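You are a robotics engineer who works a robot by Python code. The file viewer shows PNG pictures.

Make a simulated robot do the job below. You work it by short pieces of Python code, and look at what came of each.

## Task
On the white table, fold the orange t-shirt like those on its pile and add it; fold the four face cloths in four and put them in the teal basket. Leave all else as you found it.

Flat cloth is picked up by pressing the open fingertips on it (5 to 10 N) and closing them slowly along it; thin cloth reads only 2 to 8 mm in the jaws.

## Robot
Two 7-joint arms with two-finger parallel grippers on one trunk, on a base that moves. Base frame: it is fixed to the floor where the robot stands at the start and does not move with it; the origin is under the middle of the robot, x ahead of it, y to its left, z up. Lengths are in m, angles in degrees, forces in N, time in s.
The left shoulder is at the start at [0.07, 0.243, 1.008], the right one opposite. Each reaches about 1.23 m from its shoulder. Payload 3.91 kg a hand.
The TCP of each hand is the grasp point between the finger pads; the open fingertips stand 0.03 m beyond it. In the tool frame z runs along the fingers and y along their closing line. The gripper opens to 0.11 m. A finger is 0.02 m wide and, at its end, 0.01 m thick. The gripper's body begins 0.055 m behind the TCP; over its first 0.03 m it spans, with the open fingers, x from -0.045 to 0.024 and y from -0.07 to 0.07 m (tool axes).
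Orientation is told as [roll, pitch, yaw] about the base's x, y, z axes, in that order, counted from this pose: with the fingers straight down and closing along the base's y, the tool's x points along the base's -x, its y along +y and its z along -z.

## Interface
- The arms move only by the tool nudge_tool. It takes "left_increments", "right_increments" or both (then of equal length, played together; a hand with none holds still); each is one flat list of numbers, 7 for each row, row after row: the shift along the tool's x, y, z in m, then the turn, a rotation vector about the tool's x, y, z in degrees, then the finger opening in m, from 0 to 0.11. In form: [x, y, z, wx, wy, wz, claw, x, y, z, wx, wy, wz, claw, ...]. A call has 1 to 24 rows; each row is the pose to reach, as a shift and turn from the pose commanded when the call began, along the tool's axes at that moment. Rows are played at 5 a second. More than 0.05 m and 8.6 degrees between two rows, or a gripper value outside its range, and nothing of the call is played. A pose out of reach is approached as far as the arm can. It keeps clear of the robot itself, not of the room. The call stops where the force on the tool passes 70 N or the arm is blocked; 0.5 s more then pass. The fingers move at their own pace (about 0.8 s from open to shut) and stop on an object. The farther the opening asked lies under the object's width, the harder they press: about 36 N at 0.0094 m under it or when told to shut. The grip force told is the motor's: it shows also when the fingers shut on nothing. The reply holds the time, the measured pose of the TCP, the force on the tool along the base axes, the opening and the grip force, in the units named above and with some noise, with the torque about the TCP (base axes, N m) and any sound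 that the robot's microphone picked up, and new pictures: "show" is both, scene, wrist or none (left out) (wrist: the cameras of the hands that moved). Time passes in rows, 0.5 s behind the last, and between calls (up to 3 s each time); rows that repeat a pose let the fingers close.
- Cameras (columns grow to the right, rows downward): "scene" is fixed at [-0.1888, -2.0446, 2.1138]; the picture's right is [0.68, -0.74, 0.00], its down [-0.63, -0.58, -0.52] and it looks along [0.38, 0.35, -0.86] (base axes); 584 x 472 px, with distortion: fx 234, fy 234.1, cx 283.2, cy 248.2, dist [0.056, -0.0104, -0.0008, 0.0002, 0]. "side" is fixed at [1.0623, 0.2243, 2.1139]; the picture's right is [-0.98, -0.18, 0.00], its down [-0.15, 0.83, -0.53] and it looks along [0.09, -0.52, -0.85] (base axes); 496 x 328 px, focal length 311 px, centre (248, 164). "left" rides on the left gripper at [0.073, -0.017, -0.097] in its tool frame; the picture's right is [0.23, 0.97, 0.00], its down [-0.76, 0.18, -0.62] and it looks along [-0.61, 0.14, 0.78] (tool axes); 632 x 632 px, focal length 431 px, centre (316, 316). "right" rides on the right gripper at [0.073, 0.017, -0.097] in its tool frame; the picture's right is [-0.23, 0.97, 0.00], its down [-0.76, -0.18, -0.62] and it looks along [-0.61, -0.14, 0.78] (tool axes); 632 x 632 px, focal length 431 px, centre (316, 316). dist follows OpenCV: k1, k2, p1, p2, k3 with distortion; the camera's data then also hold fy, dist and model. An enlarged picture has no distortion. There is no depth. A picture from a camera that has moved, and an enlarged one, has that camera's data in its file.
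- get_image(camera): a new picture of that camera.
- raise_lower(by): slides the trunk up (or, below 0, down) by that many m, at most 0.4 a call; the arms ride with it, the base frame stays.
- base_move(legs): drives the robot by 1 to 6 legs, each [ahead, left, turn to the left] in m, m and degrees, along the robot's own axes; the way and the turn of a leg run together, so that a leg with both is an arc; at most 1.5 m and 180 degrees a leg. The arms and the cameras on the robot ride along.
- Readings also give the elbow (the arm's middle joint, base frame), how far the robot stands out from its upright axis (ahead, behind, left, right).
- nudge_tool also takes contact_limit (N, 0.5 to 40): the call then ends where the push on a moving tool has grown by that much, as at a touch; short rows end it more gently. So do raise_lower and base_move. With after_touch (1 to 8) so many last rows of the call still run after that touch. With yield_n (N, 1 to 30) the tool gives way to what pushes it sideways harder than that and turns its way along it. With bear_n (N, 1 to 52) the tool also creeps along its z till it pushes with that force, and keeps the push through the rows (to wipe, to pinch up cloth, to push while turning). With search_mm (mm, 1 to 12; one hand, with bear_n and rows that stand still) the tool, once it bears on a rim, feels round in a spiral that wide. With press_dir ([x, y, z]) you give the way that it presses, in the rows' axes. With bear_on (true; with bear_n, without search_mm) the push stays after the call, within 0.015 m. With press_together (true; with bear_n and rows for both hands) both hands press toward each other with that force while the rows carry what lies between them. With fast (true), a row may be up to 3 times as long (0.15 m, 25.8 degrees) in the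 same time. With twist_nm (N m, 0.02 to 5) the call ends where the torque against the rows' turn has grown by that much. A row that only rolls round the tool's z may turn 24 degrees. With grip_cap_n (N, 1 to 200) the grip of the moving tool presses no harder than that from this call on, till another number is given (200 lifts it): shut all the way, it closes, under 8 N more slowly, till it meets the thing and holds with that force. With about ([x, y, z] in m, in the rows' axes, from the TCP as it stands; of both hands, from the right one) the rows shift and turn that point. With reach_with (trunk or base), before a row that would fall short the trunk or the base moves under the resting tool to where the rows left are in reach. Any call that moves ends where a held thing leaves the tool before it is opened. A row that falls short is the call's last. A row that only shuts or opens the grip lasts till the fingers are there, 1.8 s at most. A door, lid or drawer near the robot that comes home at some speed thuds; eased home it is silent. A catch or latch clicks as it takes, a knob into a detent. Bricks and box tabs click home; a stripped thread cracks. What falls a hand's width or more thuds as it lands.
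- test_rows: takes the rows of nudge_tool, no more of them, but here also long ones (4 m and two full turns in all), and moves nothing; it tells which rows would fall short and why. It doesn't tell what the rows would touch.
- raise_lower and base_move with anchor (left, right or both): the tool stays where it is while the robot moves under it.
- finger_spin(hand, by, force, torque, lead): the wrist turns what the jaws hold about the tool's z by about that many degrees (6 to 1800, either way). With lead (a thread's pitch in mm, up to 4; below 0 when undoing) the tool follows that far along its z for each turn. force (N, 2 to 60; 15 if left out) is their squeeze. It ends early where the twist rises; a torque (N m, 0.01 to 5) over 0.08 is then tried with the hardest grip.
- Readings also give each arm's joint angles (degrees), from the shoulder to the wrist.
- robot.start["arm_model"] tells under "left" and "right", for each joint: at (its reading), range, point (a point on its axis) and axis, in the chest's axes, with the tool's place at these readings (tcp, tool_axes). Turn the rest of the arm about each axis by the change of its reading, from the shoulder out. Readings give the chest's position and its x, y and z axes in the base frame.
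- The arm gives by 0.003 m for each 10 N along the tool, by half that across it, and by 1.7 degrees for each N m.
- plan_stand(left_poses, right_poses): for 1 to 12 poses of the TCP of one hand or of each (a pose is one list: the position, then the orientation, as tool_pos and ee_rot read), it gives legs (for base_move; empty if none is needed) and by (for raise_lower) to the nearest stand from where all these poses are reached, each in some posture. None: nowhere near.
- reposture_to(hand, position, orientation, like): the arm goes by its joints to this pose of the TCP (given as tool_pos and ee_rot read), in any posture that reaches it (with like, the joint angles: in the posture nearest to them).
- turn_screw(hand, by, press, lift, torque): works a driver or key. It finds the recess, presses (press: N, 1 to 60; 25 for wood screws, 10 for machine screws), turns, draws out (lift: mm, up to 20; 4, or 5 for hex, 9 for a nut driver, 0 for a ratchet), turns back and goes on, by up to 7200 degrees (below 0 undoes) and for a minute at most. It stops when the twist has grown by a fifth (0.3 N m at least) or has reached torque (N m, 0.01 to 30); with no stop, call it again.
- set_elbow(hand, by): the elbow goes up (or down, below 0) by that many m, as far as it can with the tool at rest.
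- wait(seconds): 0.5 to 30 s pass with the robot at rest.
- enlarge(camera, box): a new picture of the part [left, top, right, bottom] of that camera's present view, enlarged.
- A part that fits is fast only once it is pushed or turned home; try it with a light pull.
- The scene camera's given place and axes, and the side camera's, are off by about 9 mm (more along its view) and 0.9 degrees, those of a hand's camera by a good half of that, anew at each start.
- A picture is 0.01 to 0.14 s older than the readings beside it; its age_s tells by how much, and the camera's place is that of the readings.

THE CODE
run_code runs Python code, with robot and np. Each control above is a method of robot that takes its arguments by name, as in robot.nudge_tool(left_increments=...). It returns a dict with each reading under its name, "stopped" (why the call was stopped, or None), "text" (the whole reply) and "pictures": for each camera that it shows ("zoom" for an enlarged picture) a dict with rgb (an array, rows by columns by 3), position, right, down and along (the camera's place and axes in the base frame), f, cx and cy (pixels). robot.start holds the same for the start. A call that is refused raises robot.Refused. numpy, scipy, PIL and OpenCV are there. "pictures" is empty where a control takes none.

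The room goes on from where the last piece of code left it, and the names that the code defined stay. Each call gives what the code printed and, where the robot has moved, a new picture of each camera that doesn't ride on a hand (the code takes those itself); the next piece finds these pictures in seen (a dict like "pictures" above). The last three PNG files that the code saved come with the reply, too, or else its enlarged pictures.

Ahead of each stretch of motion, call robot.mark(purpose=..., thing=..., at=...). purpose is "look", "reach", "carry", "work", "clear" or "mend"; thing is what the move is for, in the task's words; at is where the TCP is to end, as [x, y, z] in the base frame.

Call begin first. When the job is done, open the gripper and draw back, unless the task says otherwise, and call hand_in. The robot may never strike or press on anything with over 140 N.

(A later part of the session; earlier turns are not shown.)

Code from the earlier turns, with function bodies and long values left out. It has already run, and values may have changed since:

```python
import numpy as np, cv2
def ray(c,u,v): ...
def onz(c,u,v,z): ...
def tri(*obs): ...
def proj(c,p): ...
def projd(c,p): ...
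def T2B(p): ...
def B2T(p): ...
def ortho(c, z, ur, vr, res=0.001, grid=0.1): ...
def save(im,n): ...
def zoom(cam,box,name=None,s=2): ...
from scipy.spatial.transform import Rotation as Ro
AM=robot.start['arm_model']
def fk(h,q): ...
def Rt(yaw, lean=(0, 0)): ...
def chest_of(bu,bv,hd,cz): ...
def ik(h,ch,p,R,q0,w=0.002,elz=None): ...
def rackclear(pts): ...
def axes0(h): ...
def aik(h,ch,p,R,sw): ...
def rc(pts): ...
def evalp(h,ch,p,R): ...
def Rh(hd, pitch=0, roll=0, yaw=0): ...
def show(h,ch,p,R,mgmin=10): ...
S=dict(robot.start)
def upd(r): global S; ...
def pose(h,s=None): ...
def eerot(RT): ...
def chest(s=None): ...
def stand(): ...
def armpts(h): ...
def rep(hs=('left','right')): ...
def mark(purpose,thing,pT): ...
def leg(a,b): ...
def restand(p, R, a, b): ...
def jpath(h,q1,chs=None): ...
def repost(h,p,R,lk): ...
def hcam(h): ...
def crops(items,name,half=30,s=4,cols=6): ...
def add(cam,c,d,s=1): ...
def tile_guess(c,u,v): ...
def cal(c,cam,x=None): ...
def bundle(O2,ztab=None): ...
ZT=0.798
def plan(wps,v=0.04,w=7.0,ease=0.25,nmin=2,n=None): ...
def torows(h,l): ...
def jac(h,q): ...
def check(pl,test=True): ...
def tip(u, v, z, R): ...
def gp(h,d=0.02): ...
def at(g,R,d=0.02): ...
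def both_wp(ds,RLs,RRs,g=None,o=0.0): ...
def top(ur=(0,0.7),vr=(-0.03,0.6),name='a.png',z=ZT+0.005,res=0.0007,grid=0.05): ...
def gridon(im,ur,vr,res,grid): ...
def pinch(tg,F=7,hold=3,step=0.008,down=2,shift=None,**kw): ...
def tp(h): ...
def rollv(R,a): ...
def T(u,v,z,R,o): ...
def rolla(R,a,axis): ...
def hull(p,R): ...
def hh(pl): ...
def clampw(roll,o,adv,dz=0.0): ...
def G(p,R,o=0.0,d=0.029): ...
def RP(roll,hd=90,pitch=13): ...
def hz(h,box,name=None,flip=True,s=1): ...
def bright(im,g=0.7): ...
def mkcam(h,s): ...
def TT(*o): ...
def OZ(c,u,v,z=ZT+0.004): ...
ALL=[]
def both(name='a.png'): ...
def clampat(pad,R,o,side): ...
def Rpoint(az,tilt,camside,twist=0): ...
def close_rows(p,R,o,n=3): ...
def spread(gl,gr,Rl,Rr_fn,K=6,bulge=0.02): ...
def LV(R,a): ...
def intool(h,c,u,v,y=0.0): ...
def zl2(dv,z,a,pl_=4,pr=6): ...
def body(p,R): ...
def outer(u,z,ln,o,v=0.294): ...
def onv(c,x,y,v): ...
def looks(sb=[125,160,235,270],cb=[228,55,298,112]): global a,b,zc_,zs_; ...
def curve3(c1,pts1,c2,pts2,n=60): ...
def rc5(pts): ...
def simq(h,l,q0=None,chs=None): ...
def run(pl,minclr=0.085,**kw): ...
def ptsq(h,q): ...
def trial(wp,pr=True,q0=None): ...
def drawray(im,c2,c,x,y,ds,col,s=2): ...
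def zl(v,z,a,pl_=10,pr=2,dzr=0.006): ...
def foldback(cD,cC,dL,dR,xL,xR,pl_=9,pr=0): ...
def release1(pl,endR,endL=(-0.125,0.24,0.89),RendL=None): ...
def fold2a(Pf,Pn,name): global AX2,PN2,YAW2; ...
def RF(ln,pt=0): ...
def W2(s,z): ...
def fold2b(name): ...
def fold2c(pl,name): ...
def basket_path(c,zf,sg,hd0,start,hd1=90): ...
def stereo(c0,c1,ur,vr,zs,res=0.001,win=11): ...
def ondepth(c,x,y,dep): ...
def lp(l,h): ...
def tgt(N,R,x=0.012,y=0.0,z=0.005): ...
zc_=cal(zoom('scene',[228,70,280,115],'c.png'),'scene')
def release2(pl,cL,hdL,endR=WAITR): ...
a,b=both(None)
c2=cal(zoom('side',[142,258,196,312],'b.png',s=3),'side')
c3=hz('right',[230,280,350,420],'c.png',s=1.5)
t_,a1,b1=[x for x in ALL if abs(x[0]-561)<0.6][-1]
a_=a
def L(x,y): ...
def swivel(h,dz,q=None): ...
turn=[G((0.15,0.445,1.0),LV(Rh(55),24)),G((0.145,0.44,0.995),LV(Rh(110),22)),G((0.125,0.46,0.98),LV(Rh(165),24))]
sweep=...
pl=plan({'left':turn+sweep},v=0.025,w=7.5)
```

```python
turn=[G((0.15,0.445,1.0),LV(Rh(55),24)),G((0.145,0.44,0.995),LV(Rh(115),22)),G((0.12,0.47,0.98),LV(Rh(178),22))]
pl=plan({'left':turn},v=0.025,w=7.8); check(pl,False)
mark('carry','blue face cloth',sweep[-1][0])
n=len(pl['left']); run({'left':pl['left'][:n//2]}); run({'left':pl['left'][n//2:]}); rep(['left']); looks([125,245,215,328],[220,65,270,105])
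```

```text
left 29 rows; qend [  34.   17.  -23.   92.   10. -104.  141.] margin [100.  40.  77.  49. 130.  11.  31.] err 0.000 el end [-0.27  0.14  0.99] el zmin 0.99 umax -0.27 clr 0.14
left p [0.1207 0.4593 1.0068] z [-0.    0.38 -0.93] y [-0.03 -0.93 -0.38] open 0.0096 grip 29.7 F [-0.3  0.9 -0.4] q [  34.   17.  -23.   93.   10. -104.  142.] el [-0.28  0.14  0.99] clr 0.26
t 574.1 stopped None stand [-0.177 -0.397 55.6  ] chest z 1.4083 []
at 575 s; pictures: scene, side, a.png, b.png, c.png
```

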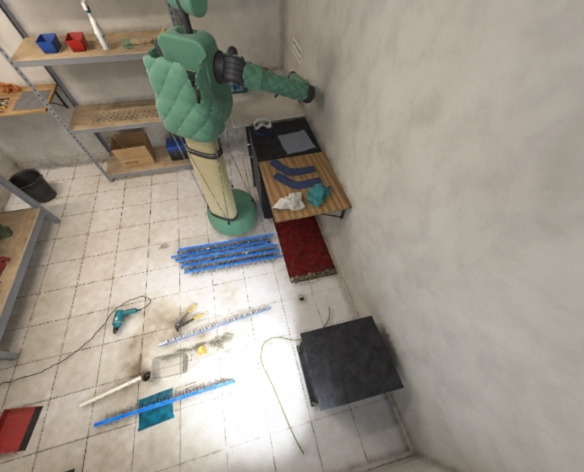

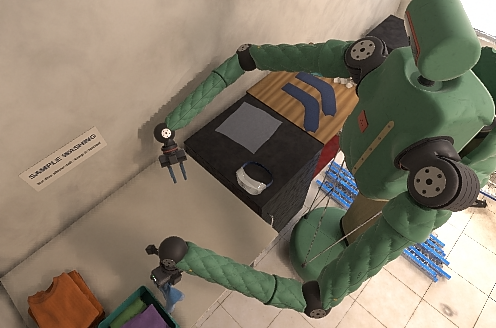

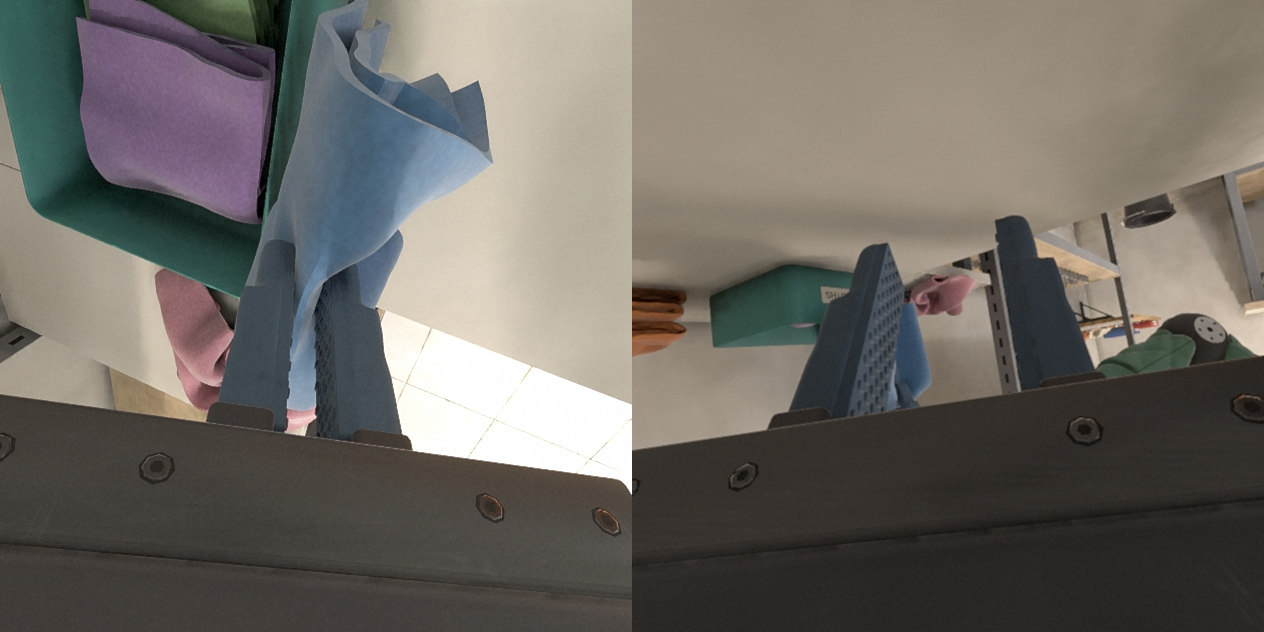

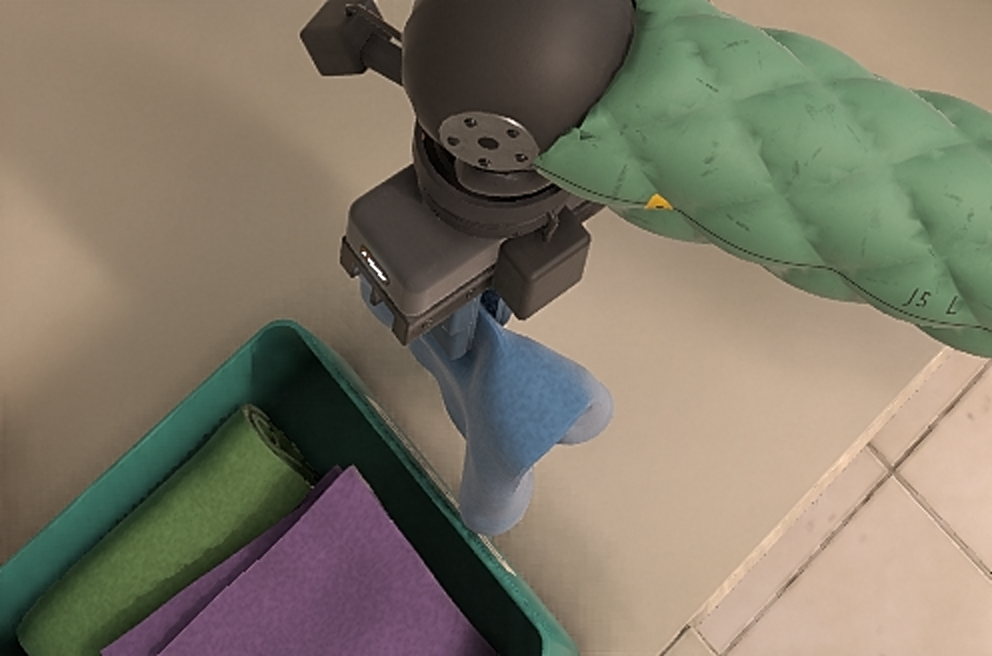

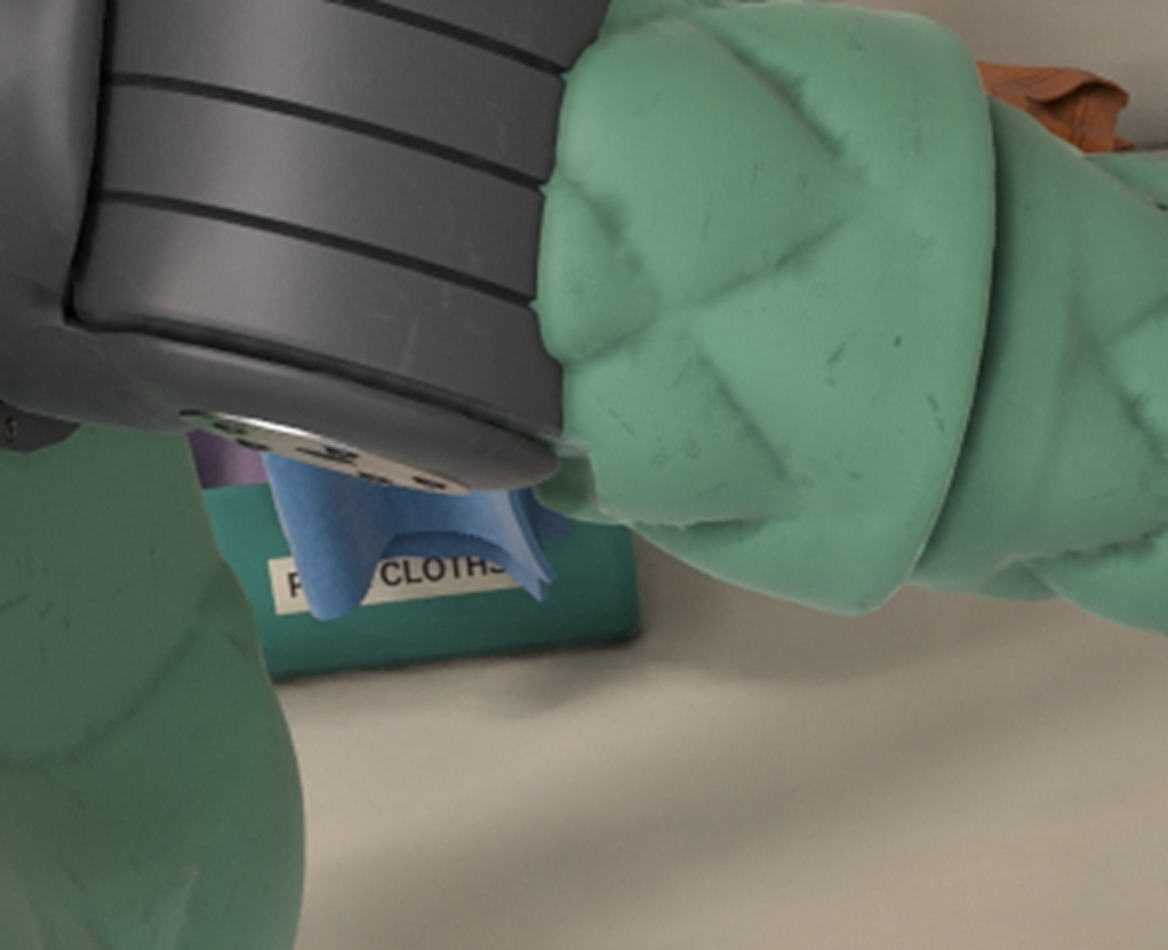

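```python
sweep=[G((0.116,0.52,0.952),LV(Rh(179),22)),G((0.115,0.57,0.938),LV(Rh(180),18)),G((0.115,0.605,0.925),LV(Rh(180),13))]
pl=plan({'left':sweep},v=0.016,w=5); check(pl,False)
mark('carry','blue face cloth',G((0.115,0.668,0.878),Rh(180))[0]); run(pl); rep(['left']); looks([100,255,190,328],[220,65,270,105])
```

```text
left 12 rows; qend [ 44.  16. -20.  64.  16. -94. 134.] margin [100.  39. 123.  53. 148.  12.  30.] err 0.000 el end [-0.22  0.2   1.06] el zmin 0.99 umax -0.22 clr 0.20
left p [0.1141 0.599  0.9529] z [-0.    0.23 -0.97] y [-0.   -0.97 -0.23] open 0.0096 grip 30.0 F [-0.4  0.9  0.1] q [ 43.  16. -20.  67.  17. -95. 134.] el [-0.23  0.2   1.05] clr 0.20
t 578.1 stopped None stand [-0.177 -0.397 55.6  ] chest z 1.408 []
at 578 s; pictures: scene, side, a.png, b.png, c.png
```

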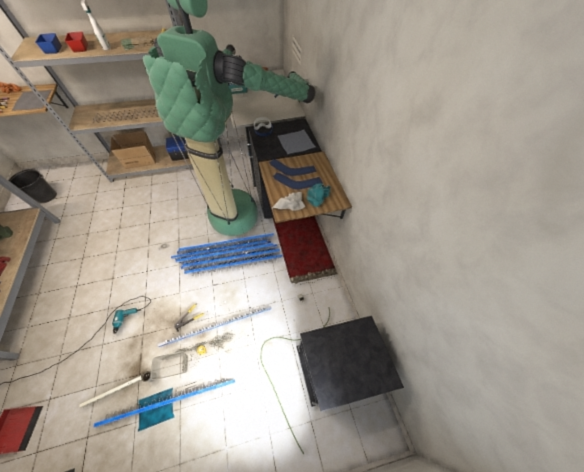

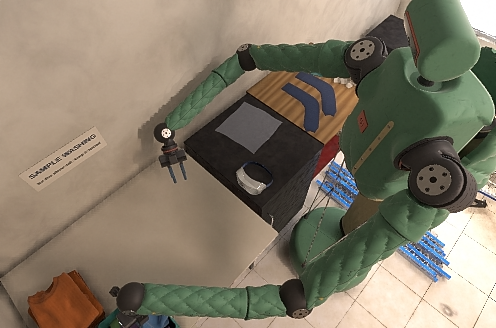

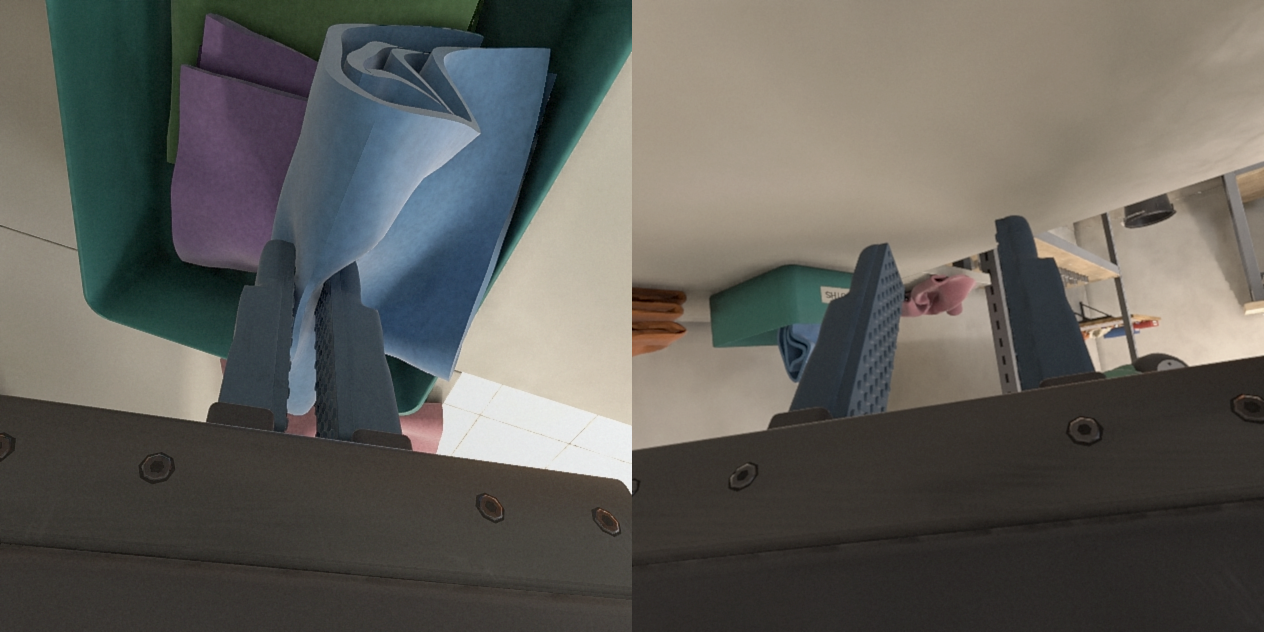

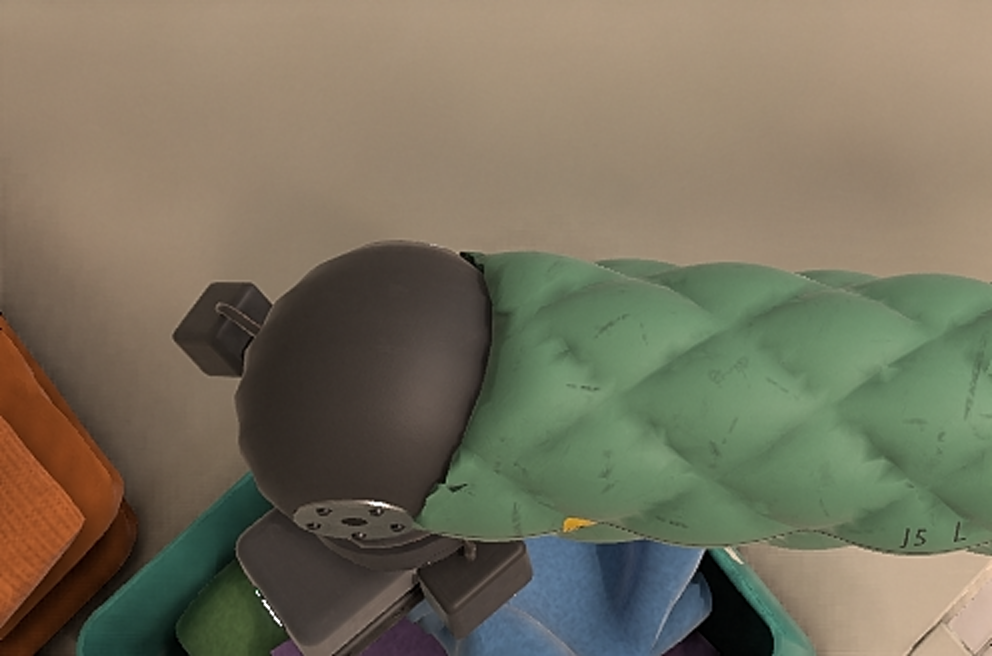

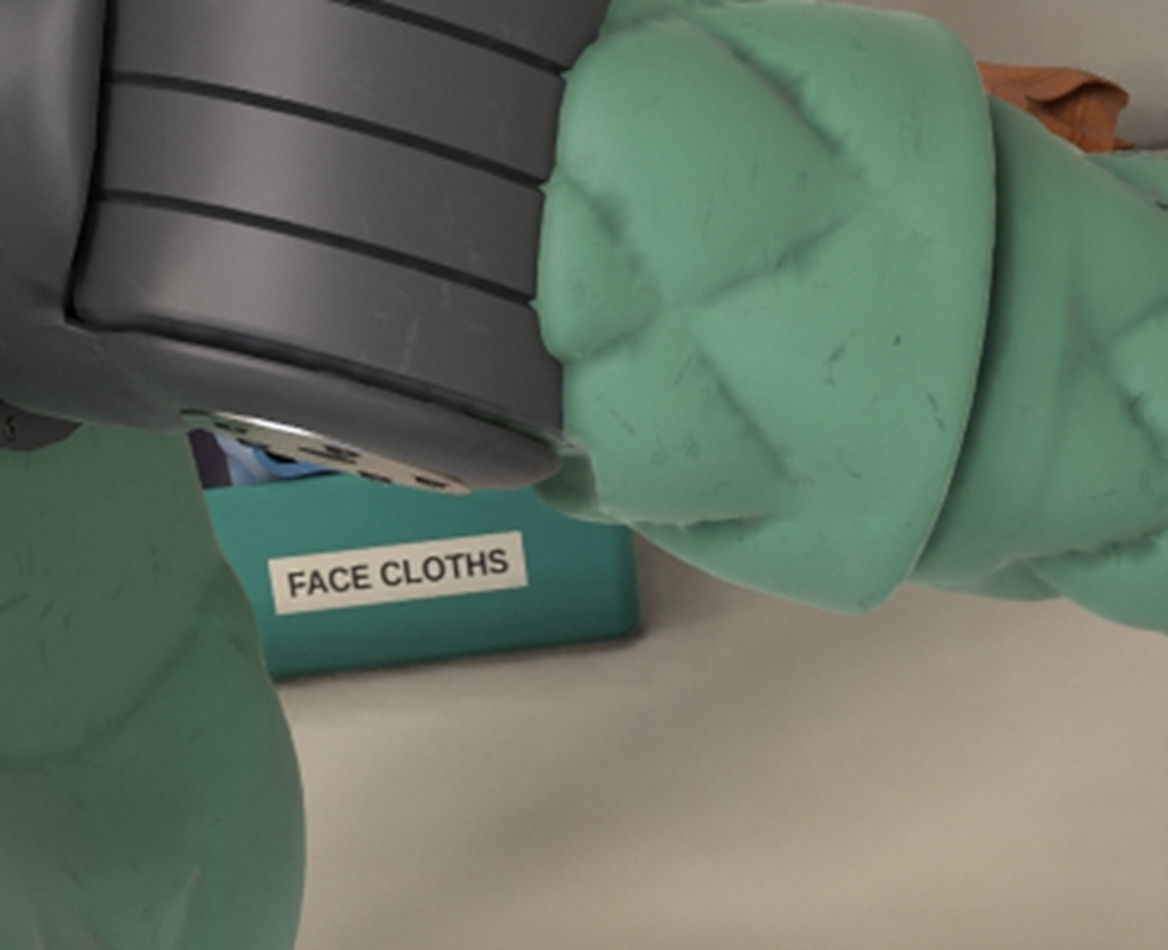

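```python
sweep=[G((0.115,0.642,0.903),LV(Rh(180),6)),G((0.115,0.666,0.878),LV(Rh(180),0))]
pl=plan({'left':sweep},v=0.012,w=4); check(pl)
```

```text
left 9 rows; qend [ 58.  12. -18.  30.  22. -87. 124.] margin [111.  35. 127.  28. 142.  21.  38.] err 0.000 el end [-0.15  0.24  1.16] el zmin 1.06 umax -0.15 clr 0.19
every row is in reach
at 578 s; pictures: scene, side
```

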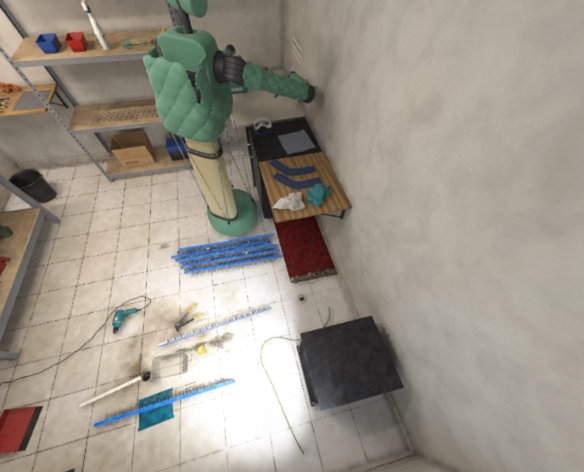

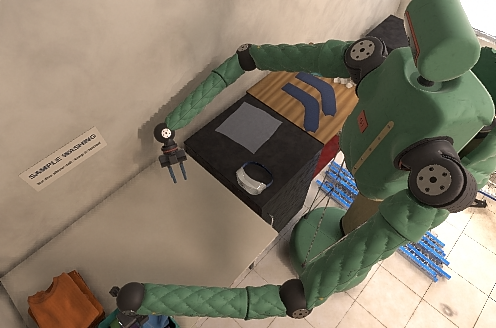

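```python
run(pl); rep(['left']); a,b=both('a.png'); save(cv2.resize(bright(a['rgb'][0:460,100:632],0.8),None,fx=2,fy=2,interpolation=cv2.INTER_CUBIC),'b.png'); c3=hz('right',[70,250,230,390],'c.png',s=1.5)
```

```text
left p [0.1158 0.6648 0.9067] z [-0.   -0.01 -1.  ] y [ 0.   -1.    0.01] open 0.0096 grip 29.6 F [ 0.1  0.4 -0.2] q [ 56.  12. -18.  35.  22. -90. 124.] el [-0.16  0.24  1.14] clr 0.20
t 580.3 stopped None stand [-0.177 -0.397 55.6  ] chest z 1.408 []
at 580 s; pictures: scene, side, a.png, b.png, c.png
```

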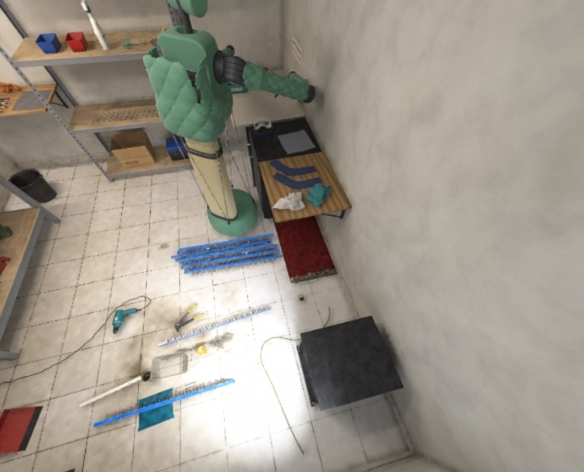

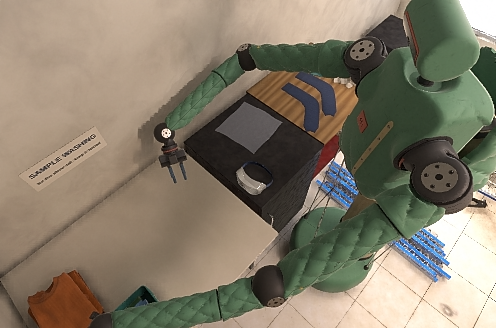

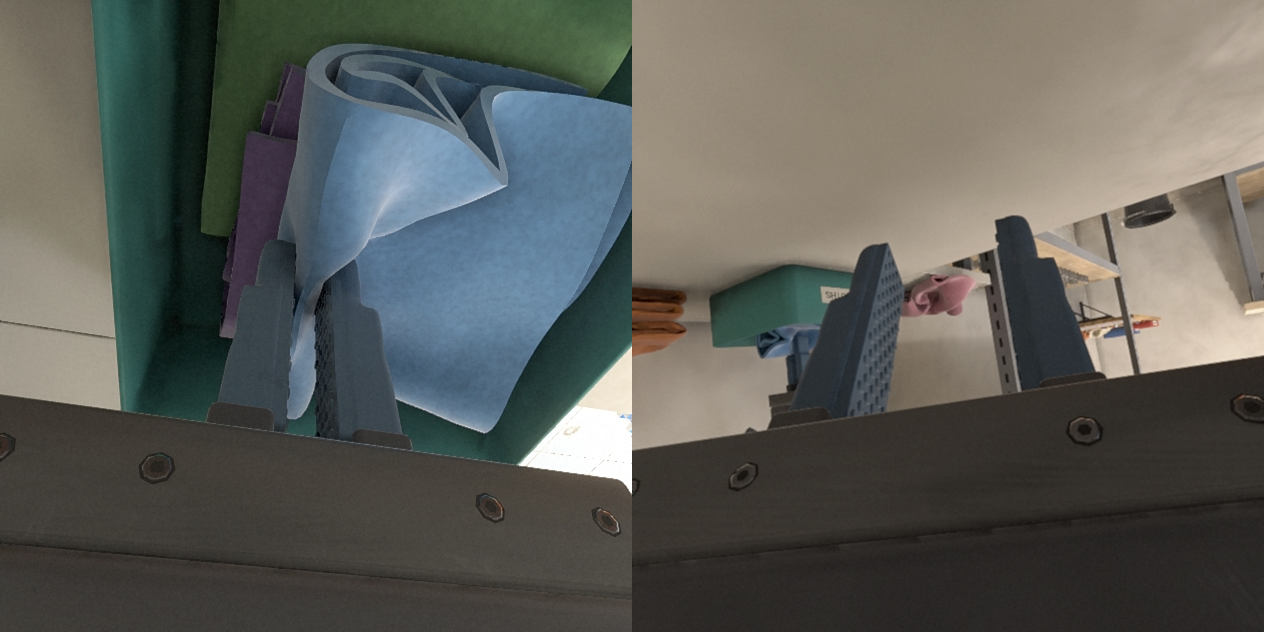

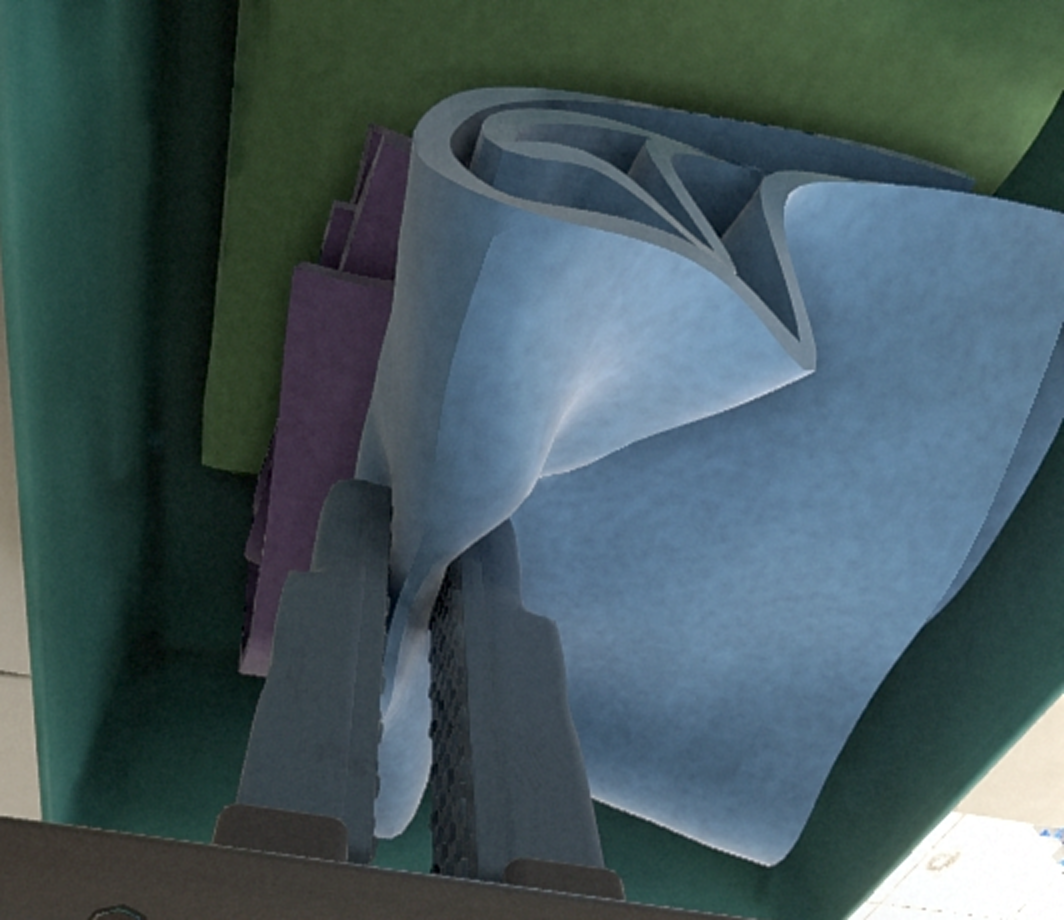

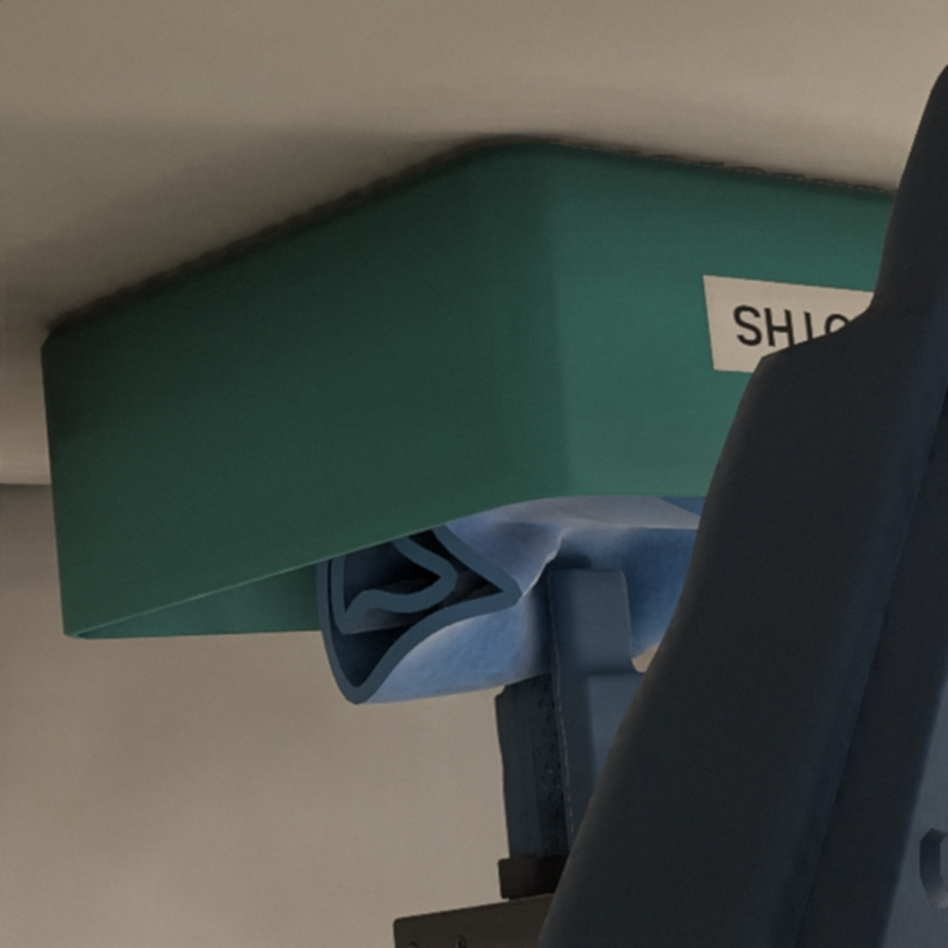

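```python
w={'left':[G((0.115,0.672,0.880),LV(Rh(180),1),0.024),G((0.115,0.686,0.885),LV(Rh(180),6),0.045),G((0.115,0.70,0.89),LV(Rh(180),11),0.066)]}
pl=plan(w,v=0.008,w=3); check(pl,False)
mark('clear','blue face cloth',pl['left'][-1][0]); run(pl); rep(['left']); a,b=both('a.png'); c3=hz('right',[70,250,230,390],'c.png',s=1.5)
```

```text
left 6 rows; qend [ 56.  13. -20.  35.  17. -80. 126.] margin [112.  35. 127.  28. 143.  28.  46.] err 0.000 el end [-0.16  0.24  1.14] el zmin 1.14 umax -0.15 clr 0.19
left p [0.1148 0.6948 0.9179] z [ 0.    0.19 -0.98] y [-0.   -0.98 -0.19] open 0.0657 grip 0.0 F [-0.1  0.9 -0.5] q [ 55.  14. -20.  39.  17. -82. 126.] el [-0.17  0.24  1.13] clr 0.20
t 582.0 stopped None stand [-0.177 -0.397 55.6  ] chest z 1.408 []
at 582 s; pictures: scene, side, a.png, c.png
```

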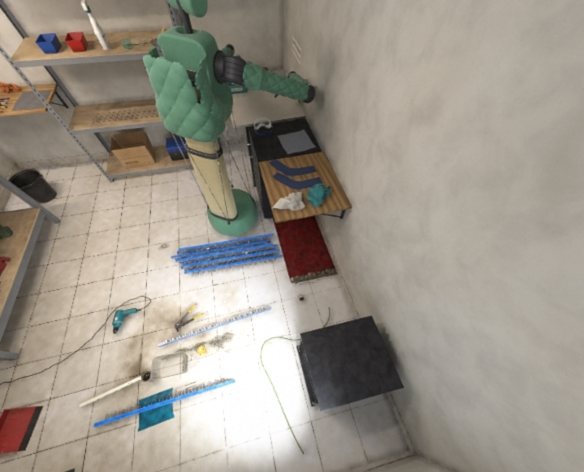

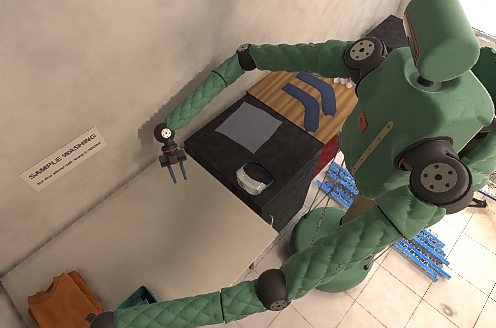

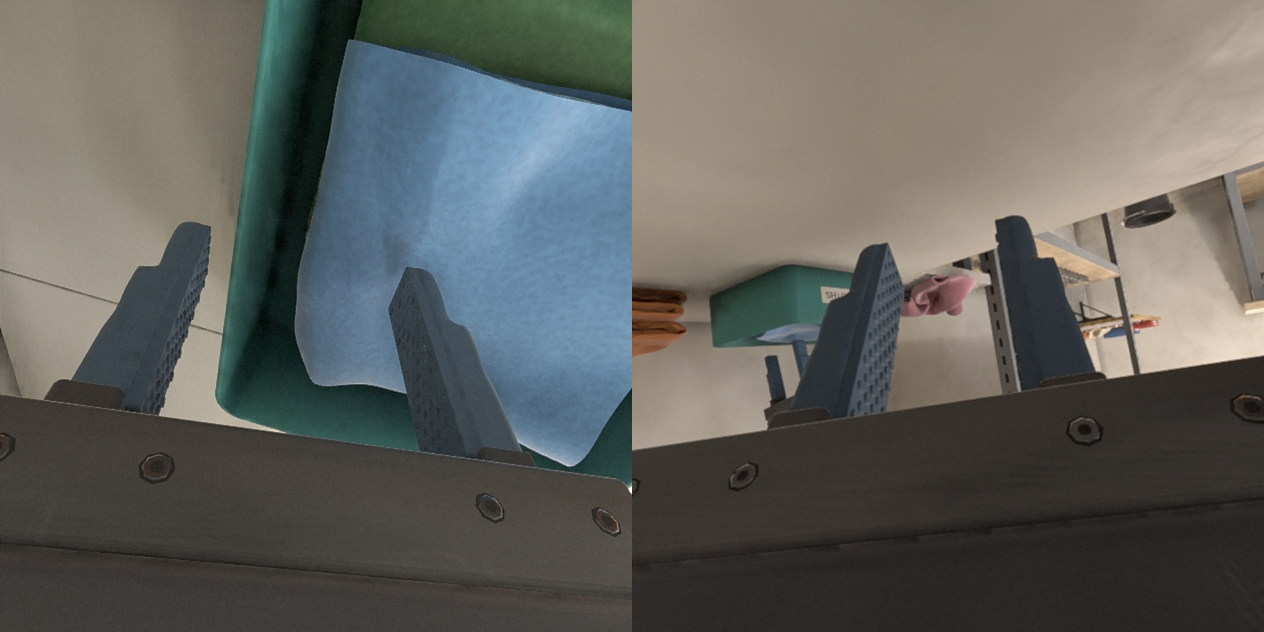

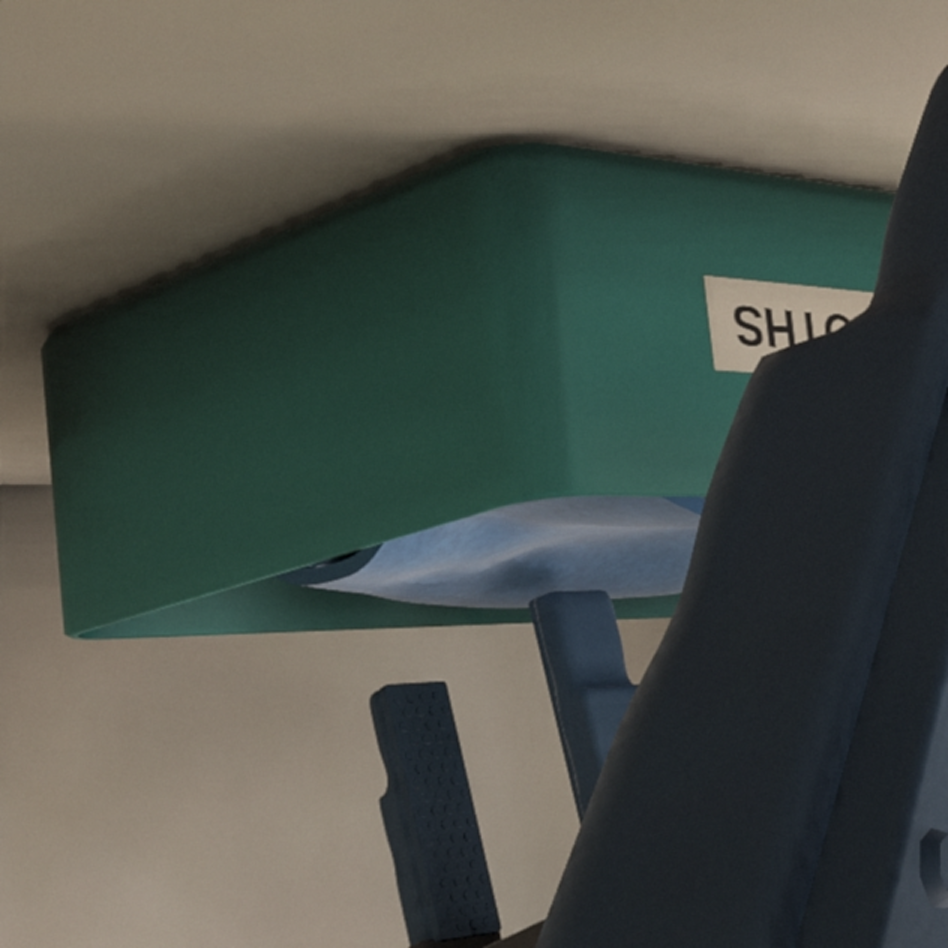

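```python
w={'left':[G((0.113,0.685,0.925),LV(Rh(180),13),0.06),G((0.09,0.62,0.975),LV(Rh(178),14),0.05),G((0.055,0.565,0.985),LV(Rh(172,6),14),0.045)]}
pl=plan(w,v=0.03,w=6); check(pl,False)
mark('clear','blue face cloth',pl['left'][-1][0]); run(pl); rep(['left']); a,b=both('a.png'); zs_=cal(zoom('side',[100,270,190,328],'b.png'),'side'); c3=hz('right',[265,250,365,340],'c.png',s=1.5)
```

```text
left 8 rows; qend [  40.   21.  -22.   80.   16. -106.  129.] margin [106.  36. 125.  37. 147.   9.  41.] err 0.000 el end [-0.28  0.2   1.04] el zmin 1.04 umax -0.17 clr 0.17
left p [0.0581 0.5572 1.0128] z [-0.1   0.26 -0.96] y [-0.13 -0.96 -0.24] open 0.0456 grip 0.1 F [-0.2  0.8  0.2] q [  40.   22.  -22.   81.   17. -106.  130.] el [-0.29  0.2   1.04] clr 0.18
t 583.9 stopped None stand [-0.177 -0.397 55.6  ] chest z 1.4087 []
at 584 s; pictures: scene, side, a.png, b.png, c.png
```

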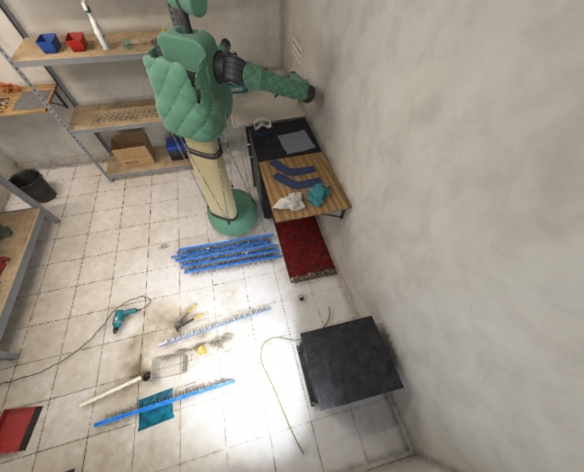

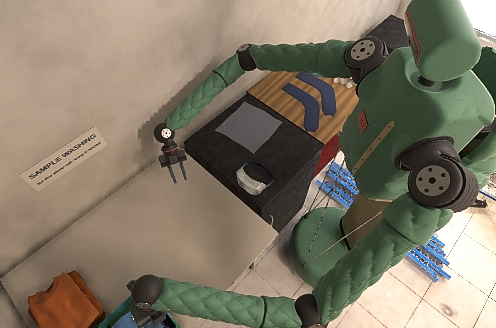

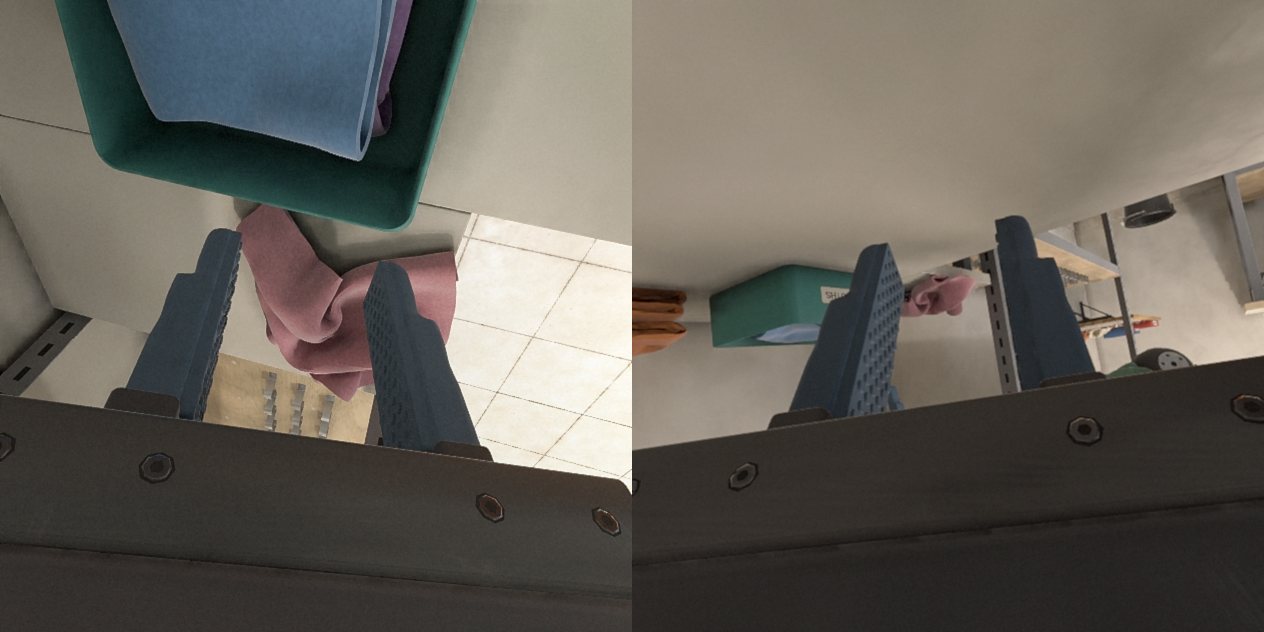

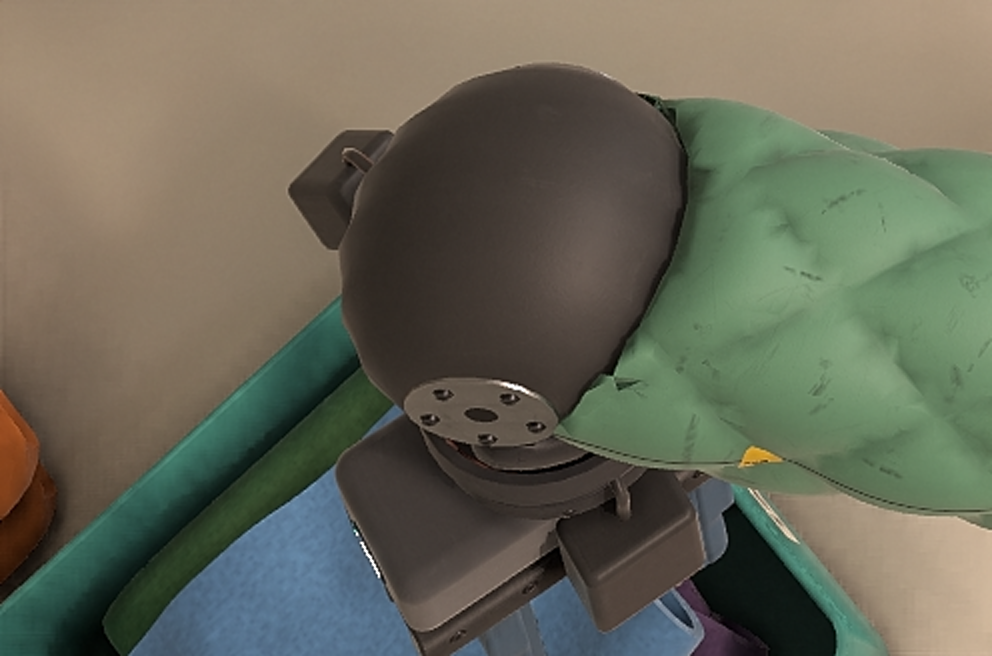

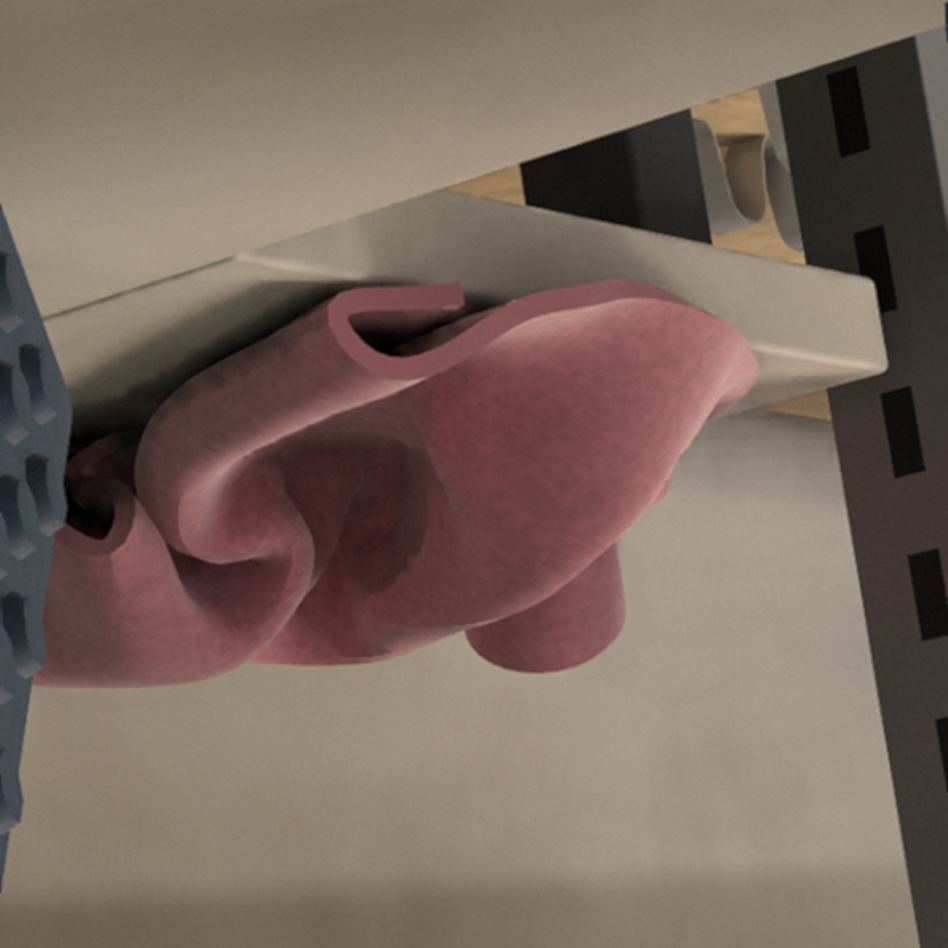

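```python
c1=hz('left',[215,180,475,420],None); save(cv2.resize(cv2.rotate(bright(c1['rgb'],0.8),cv2.ROTATE_180),None,fx=2,fy=2,interpolation=cv2.INTER_CUBIC),'a.png'); print(c1['rgb'].shape)
c1b=hz('left',[220,185,330,295],'b.png',s=1.5); c4=hz('right',[245,265,310,330],'c.png',s=1.5)
print('corner',TT((c3,462/1.5,290/1.5),(a,459,281)),'loop outer',TT((c3,330/1.5,310/1.5),(a,453,252)))
```

```text
(632, 632, 3)
corner (array([-0.0672,  0.4772,  0.7993]), [0.0004, 0.0004]) loop outer (array([-0.0405,  0.4902,  0.8024]), [0.0013, 0.0013])
at 584 s; pictures: a.png, b.png, c.png
```

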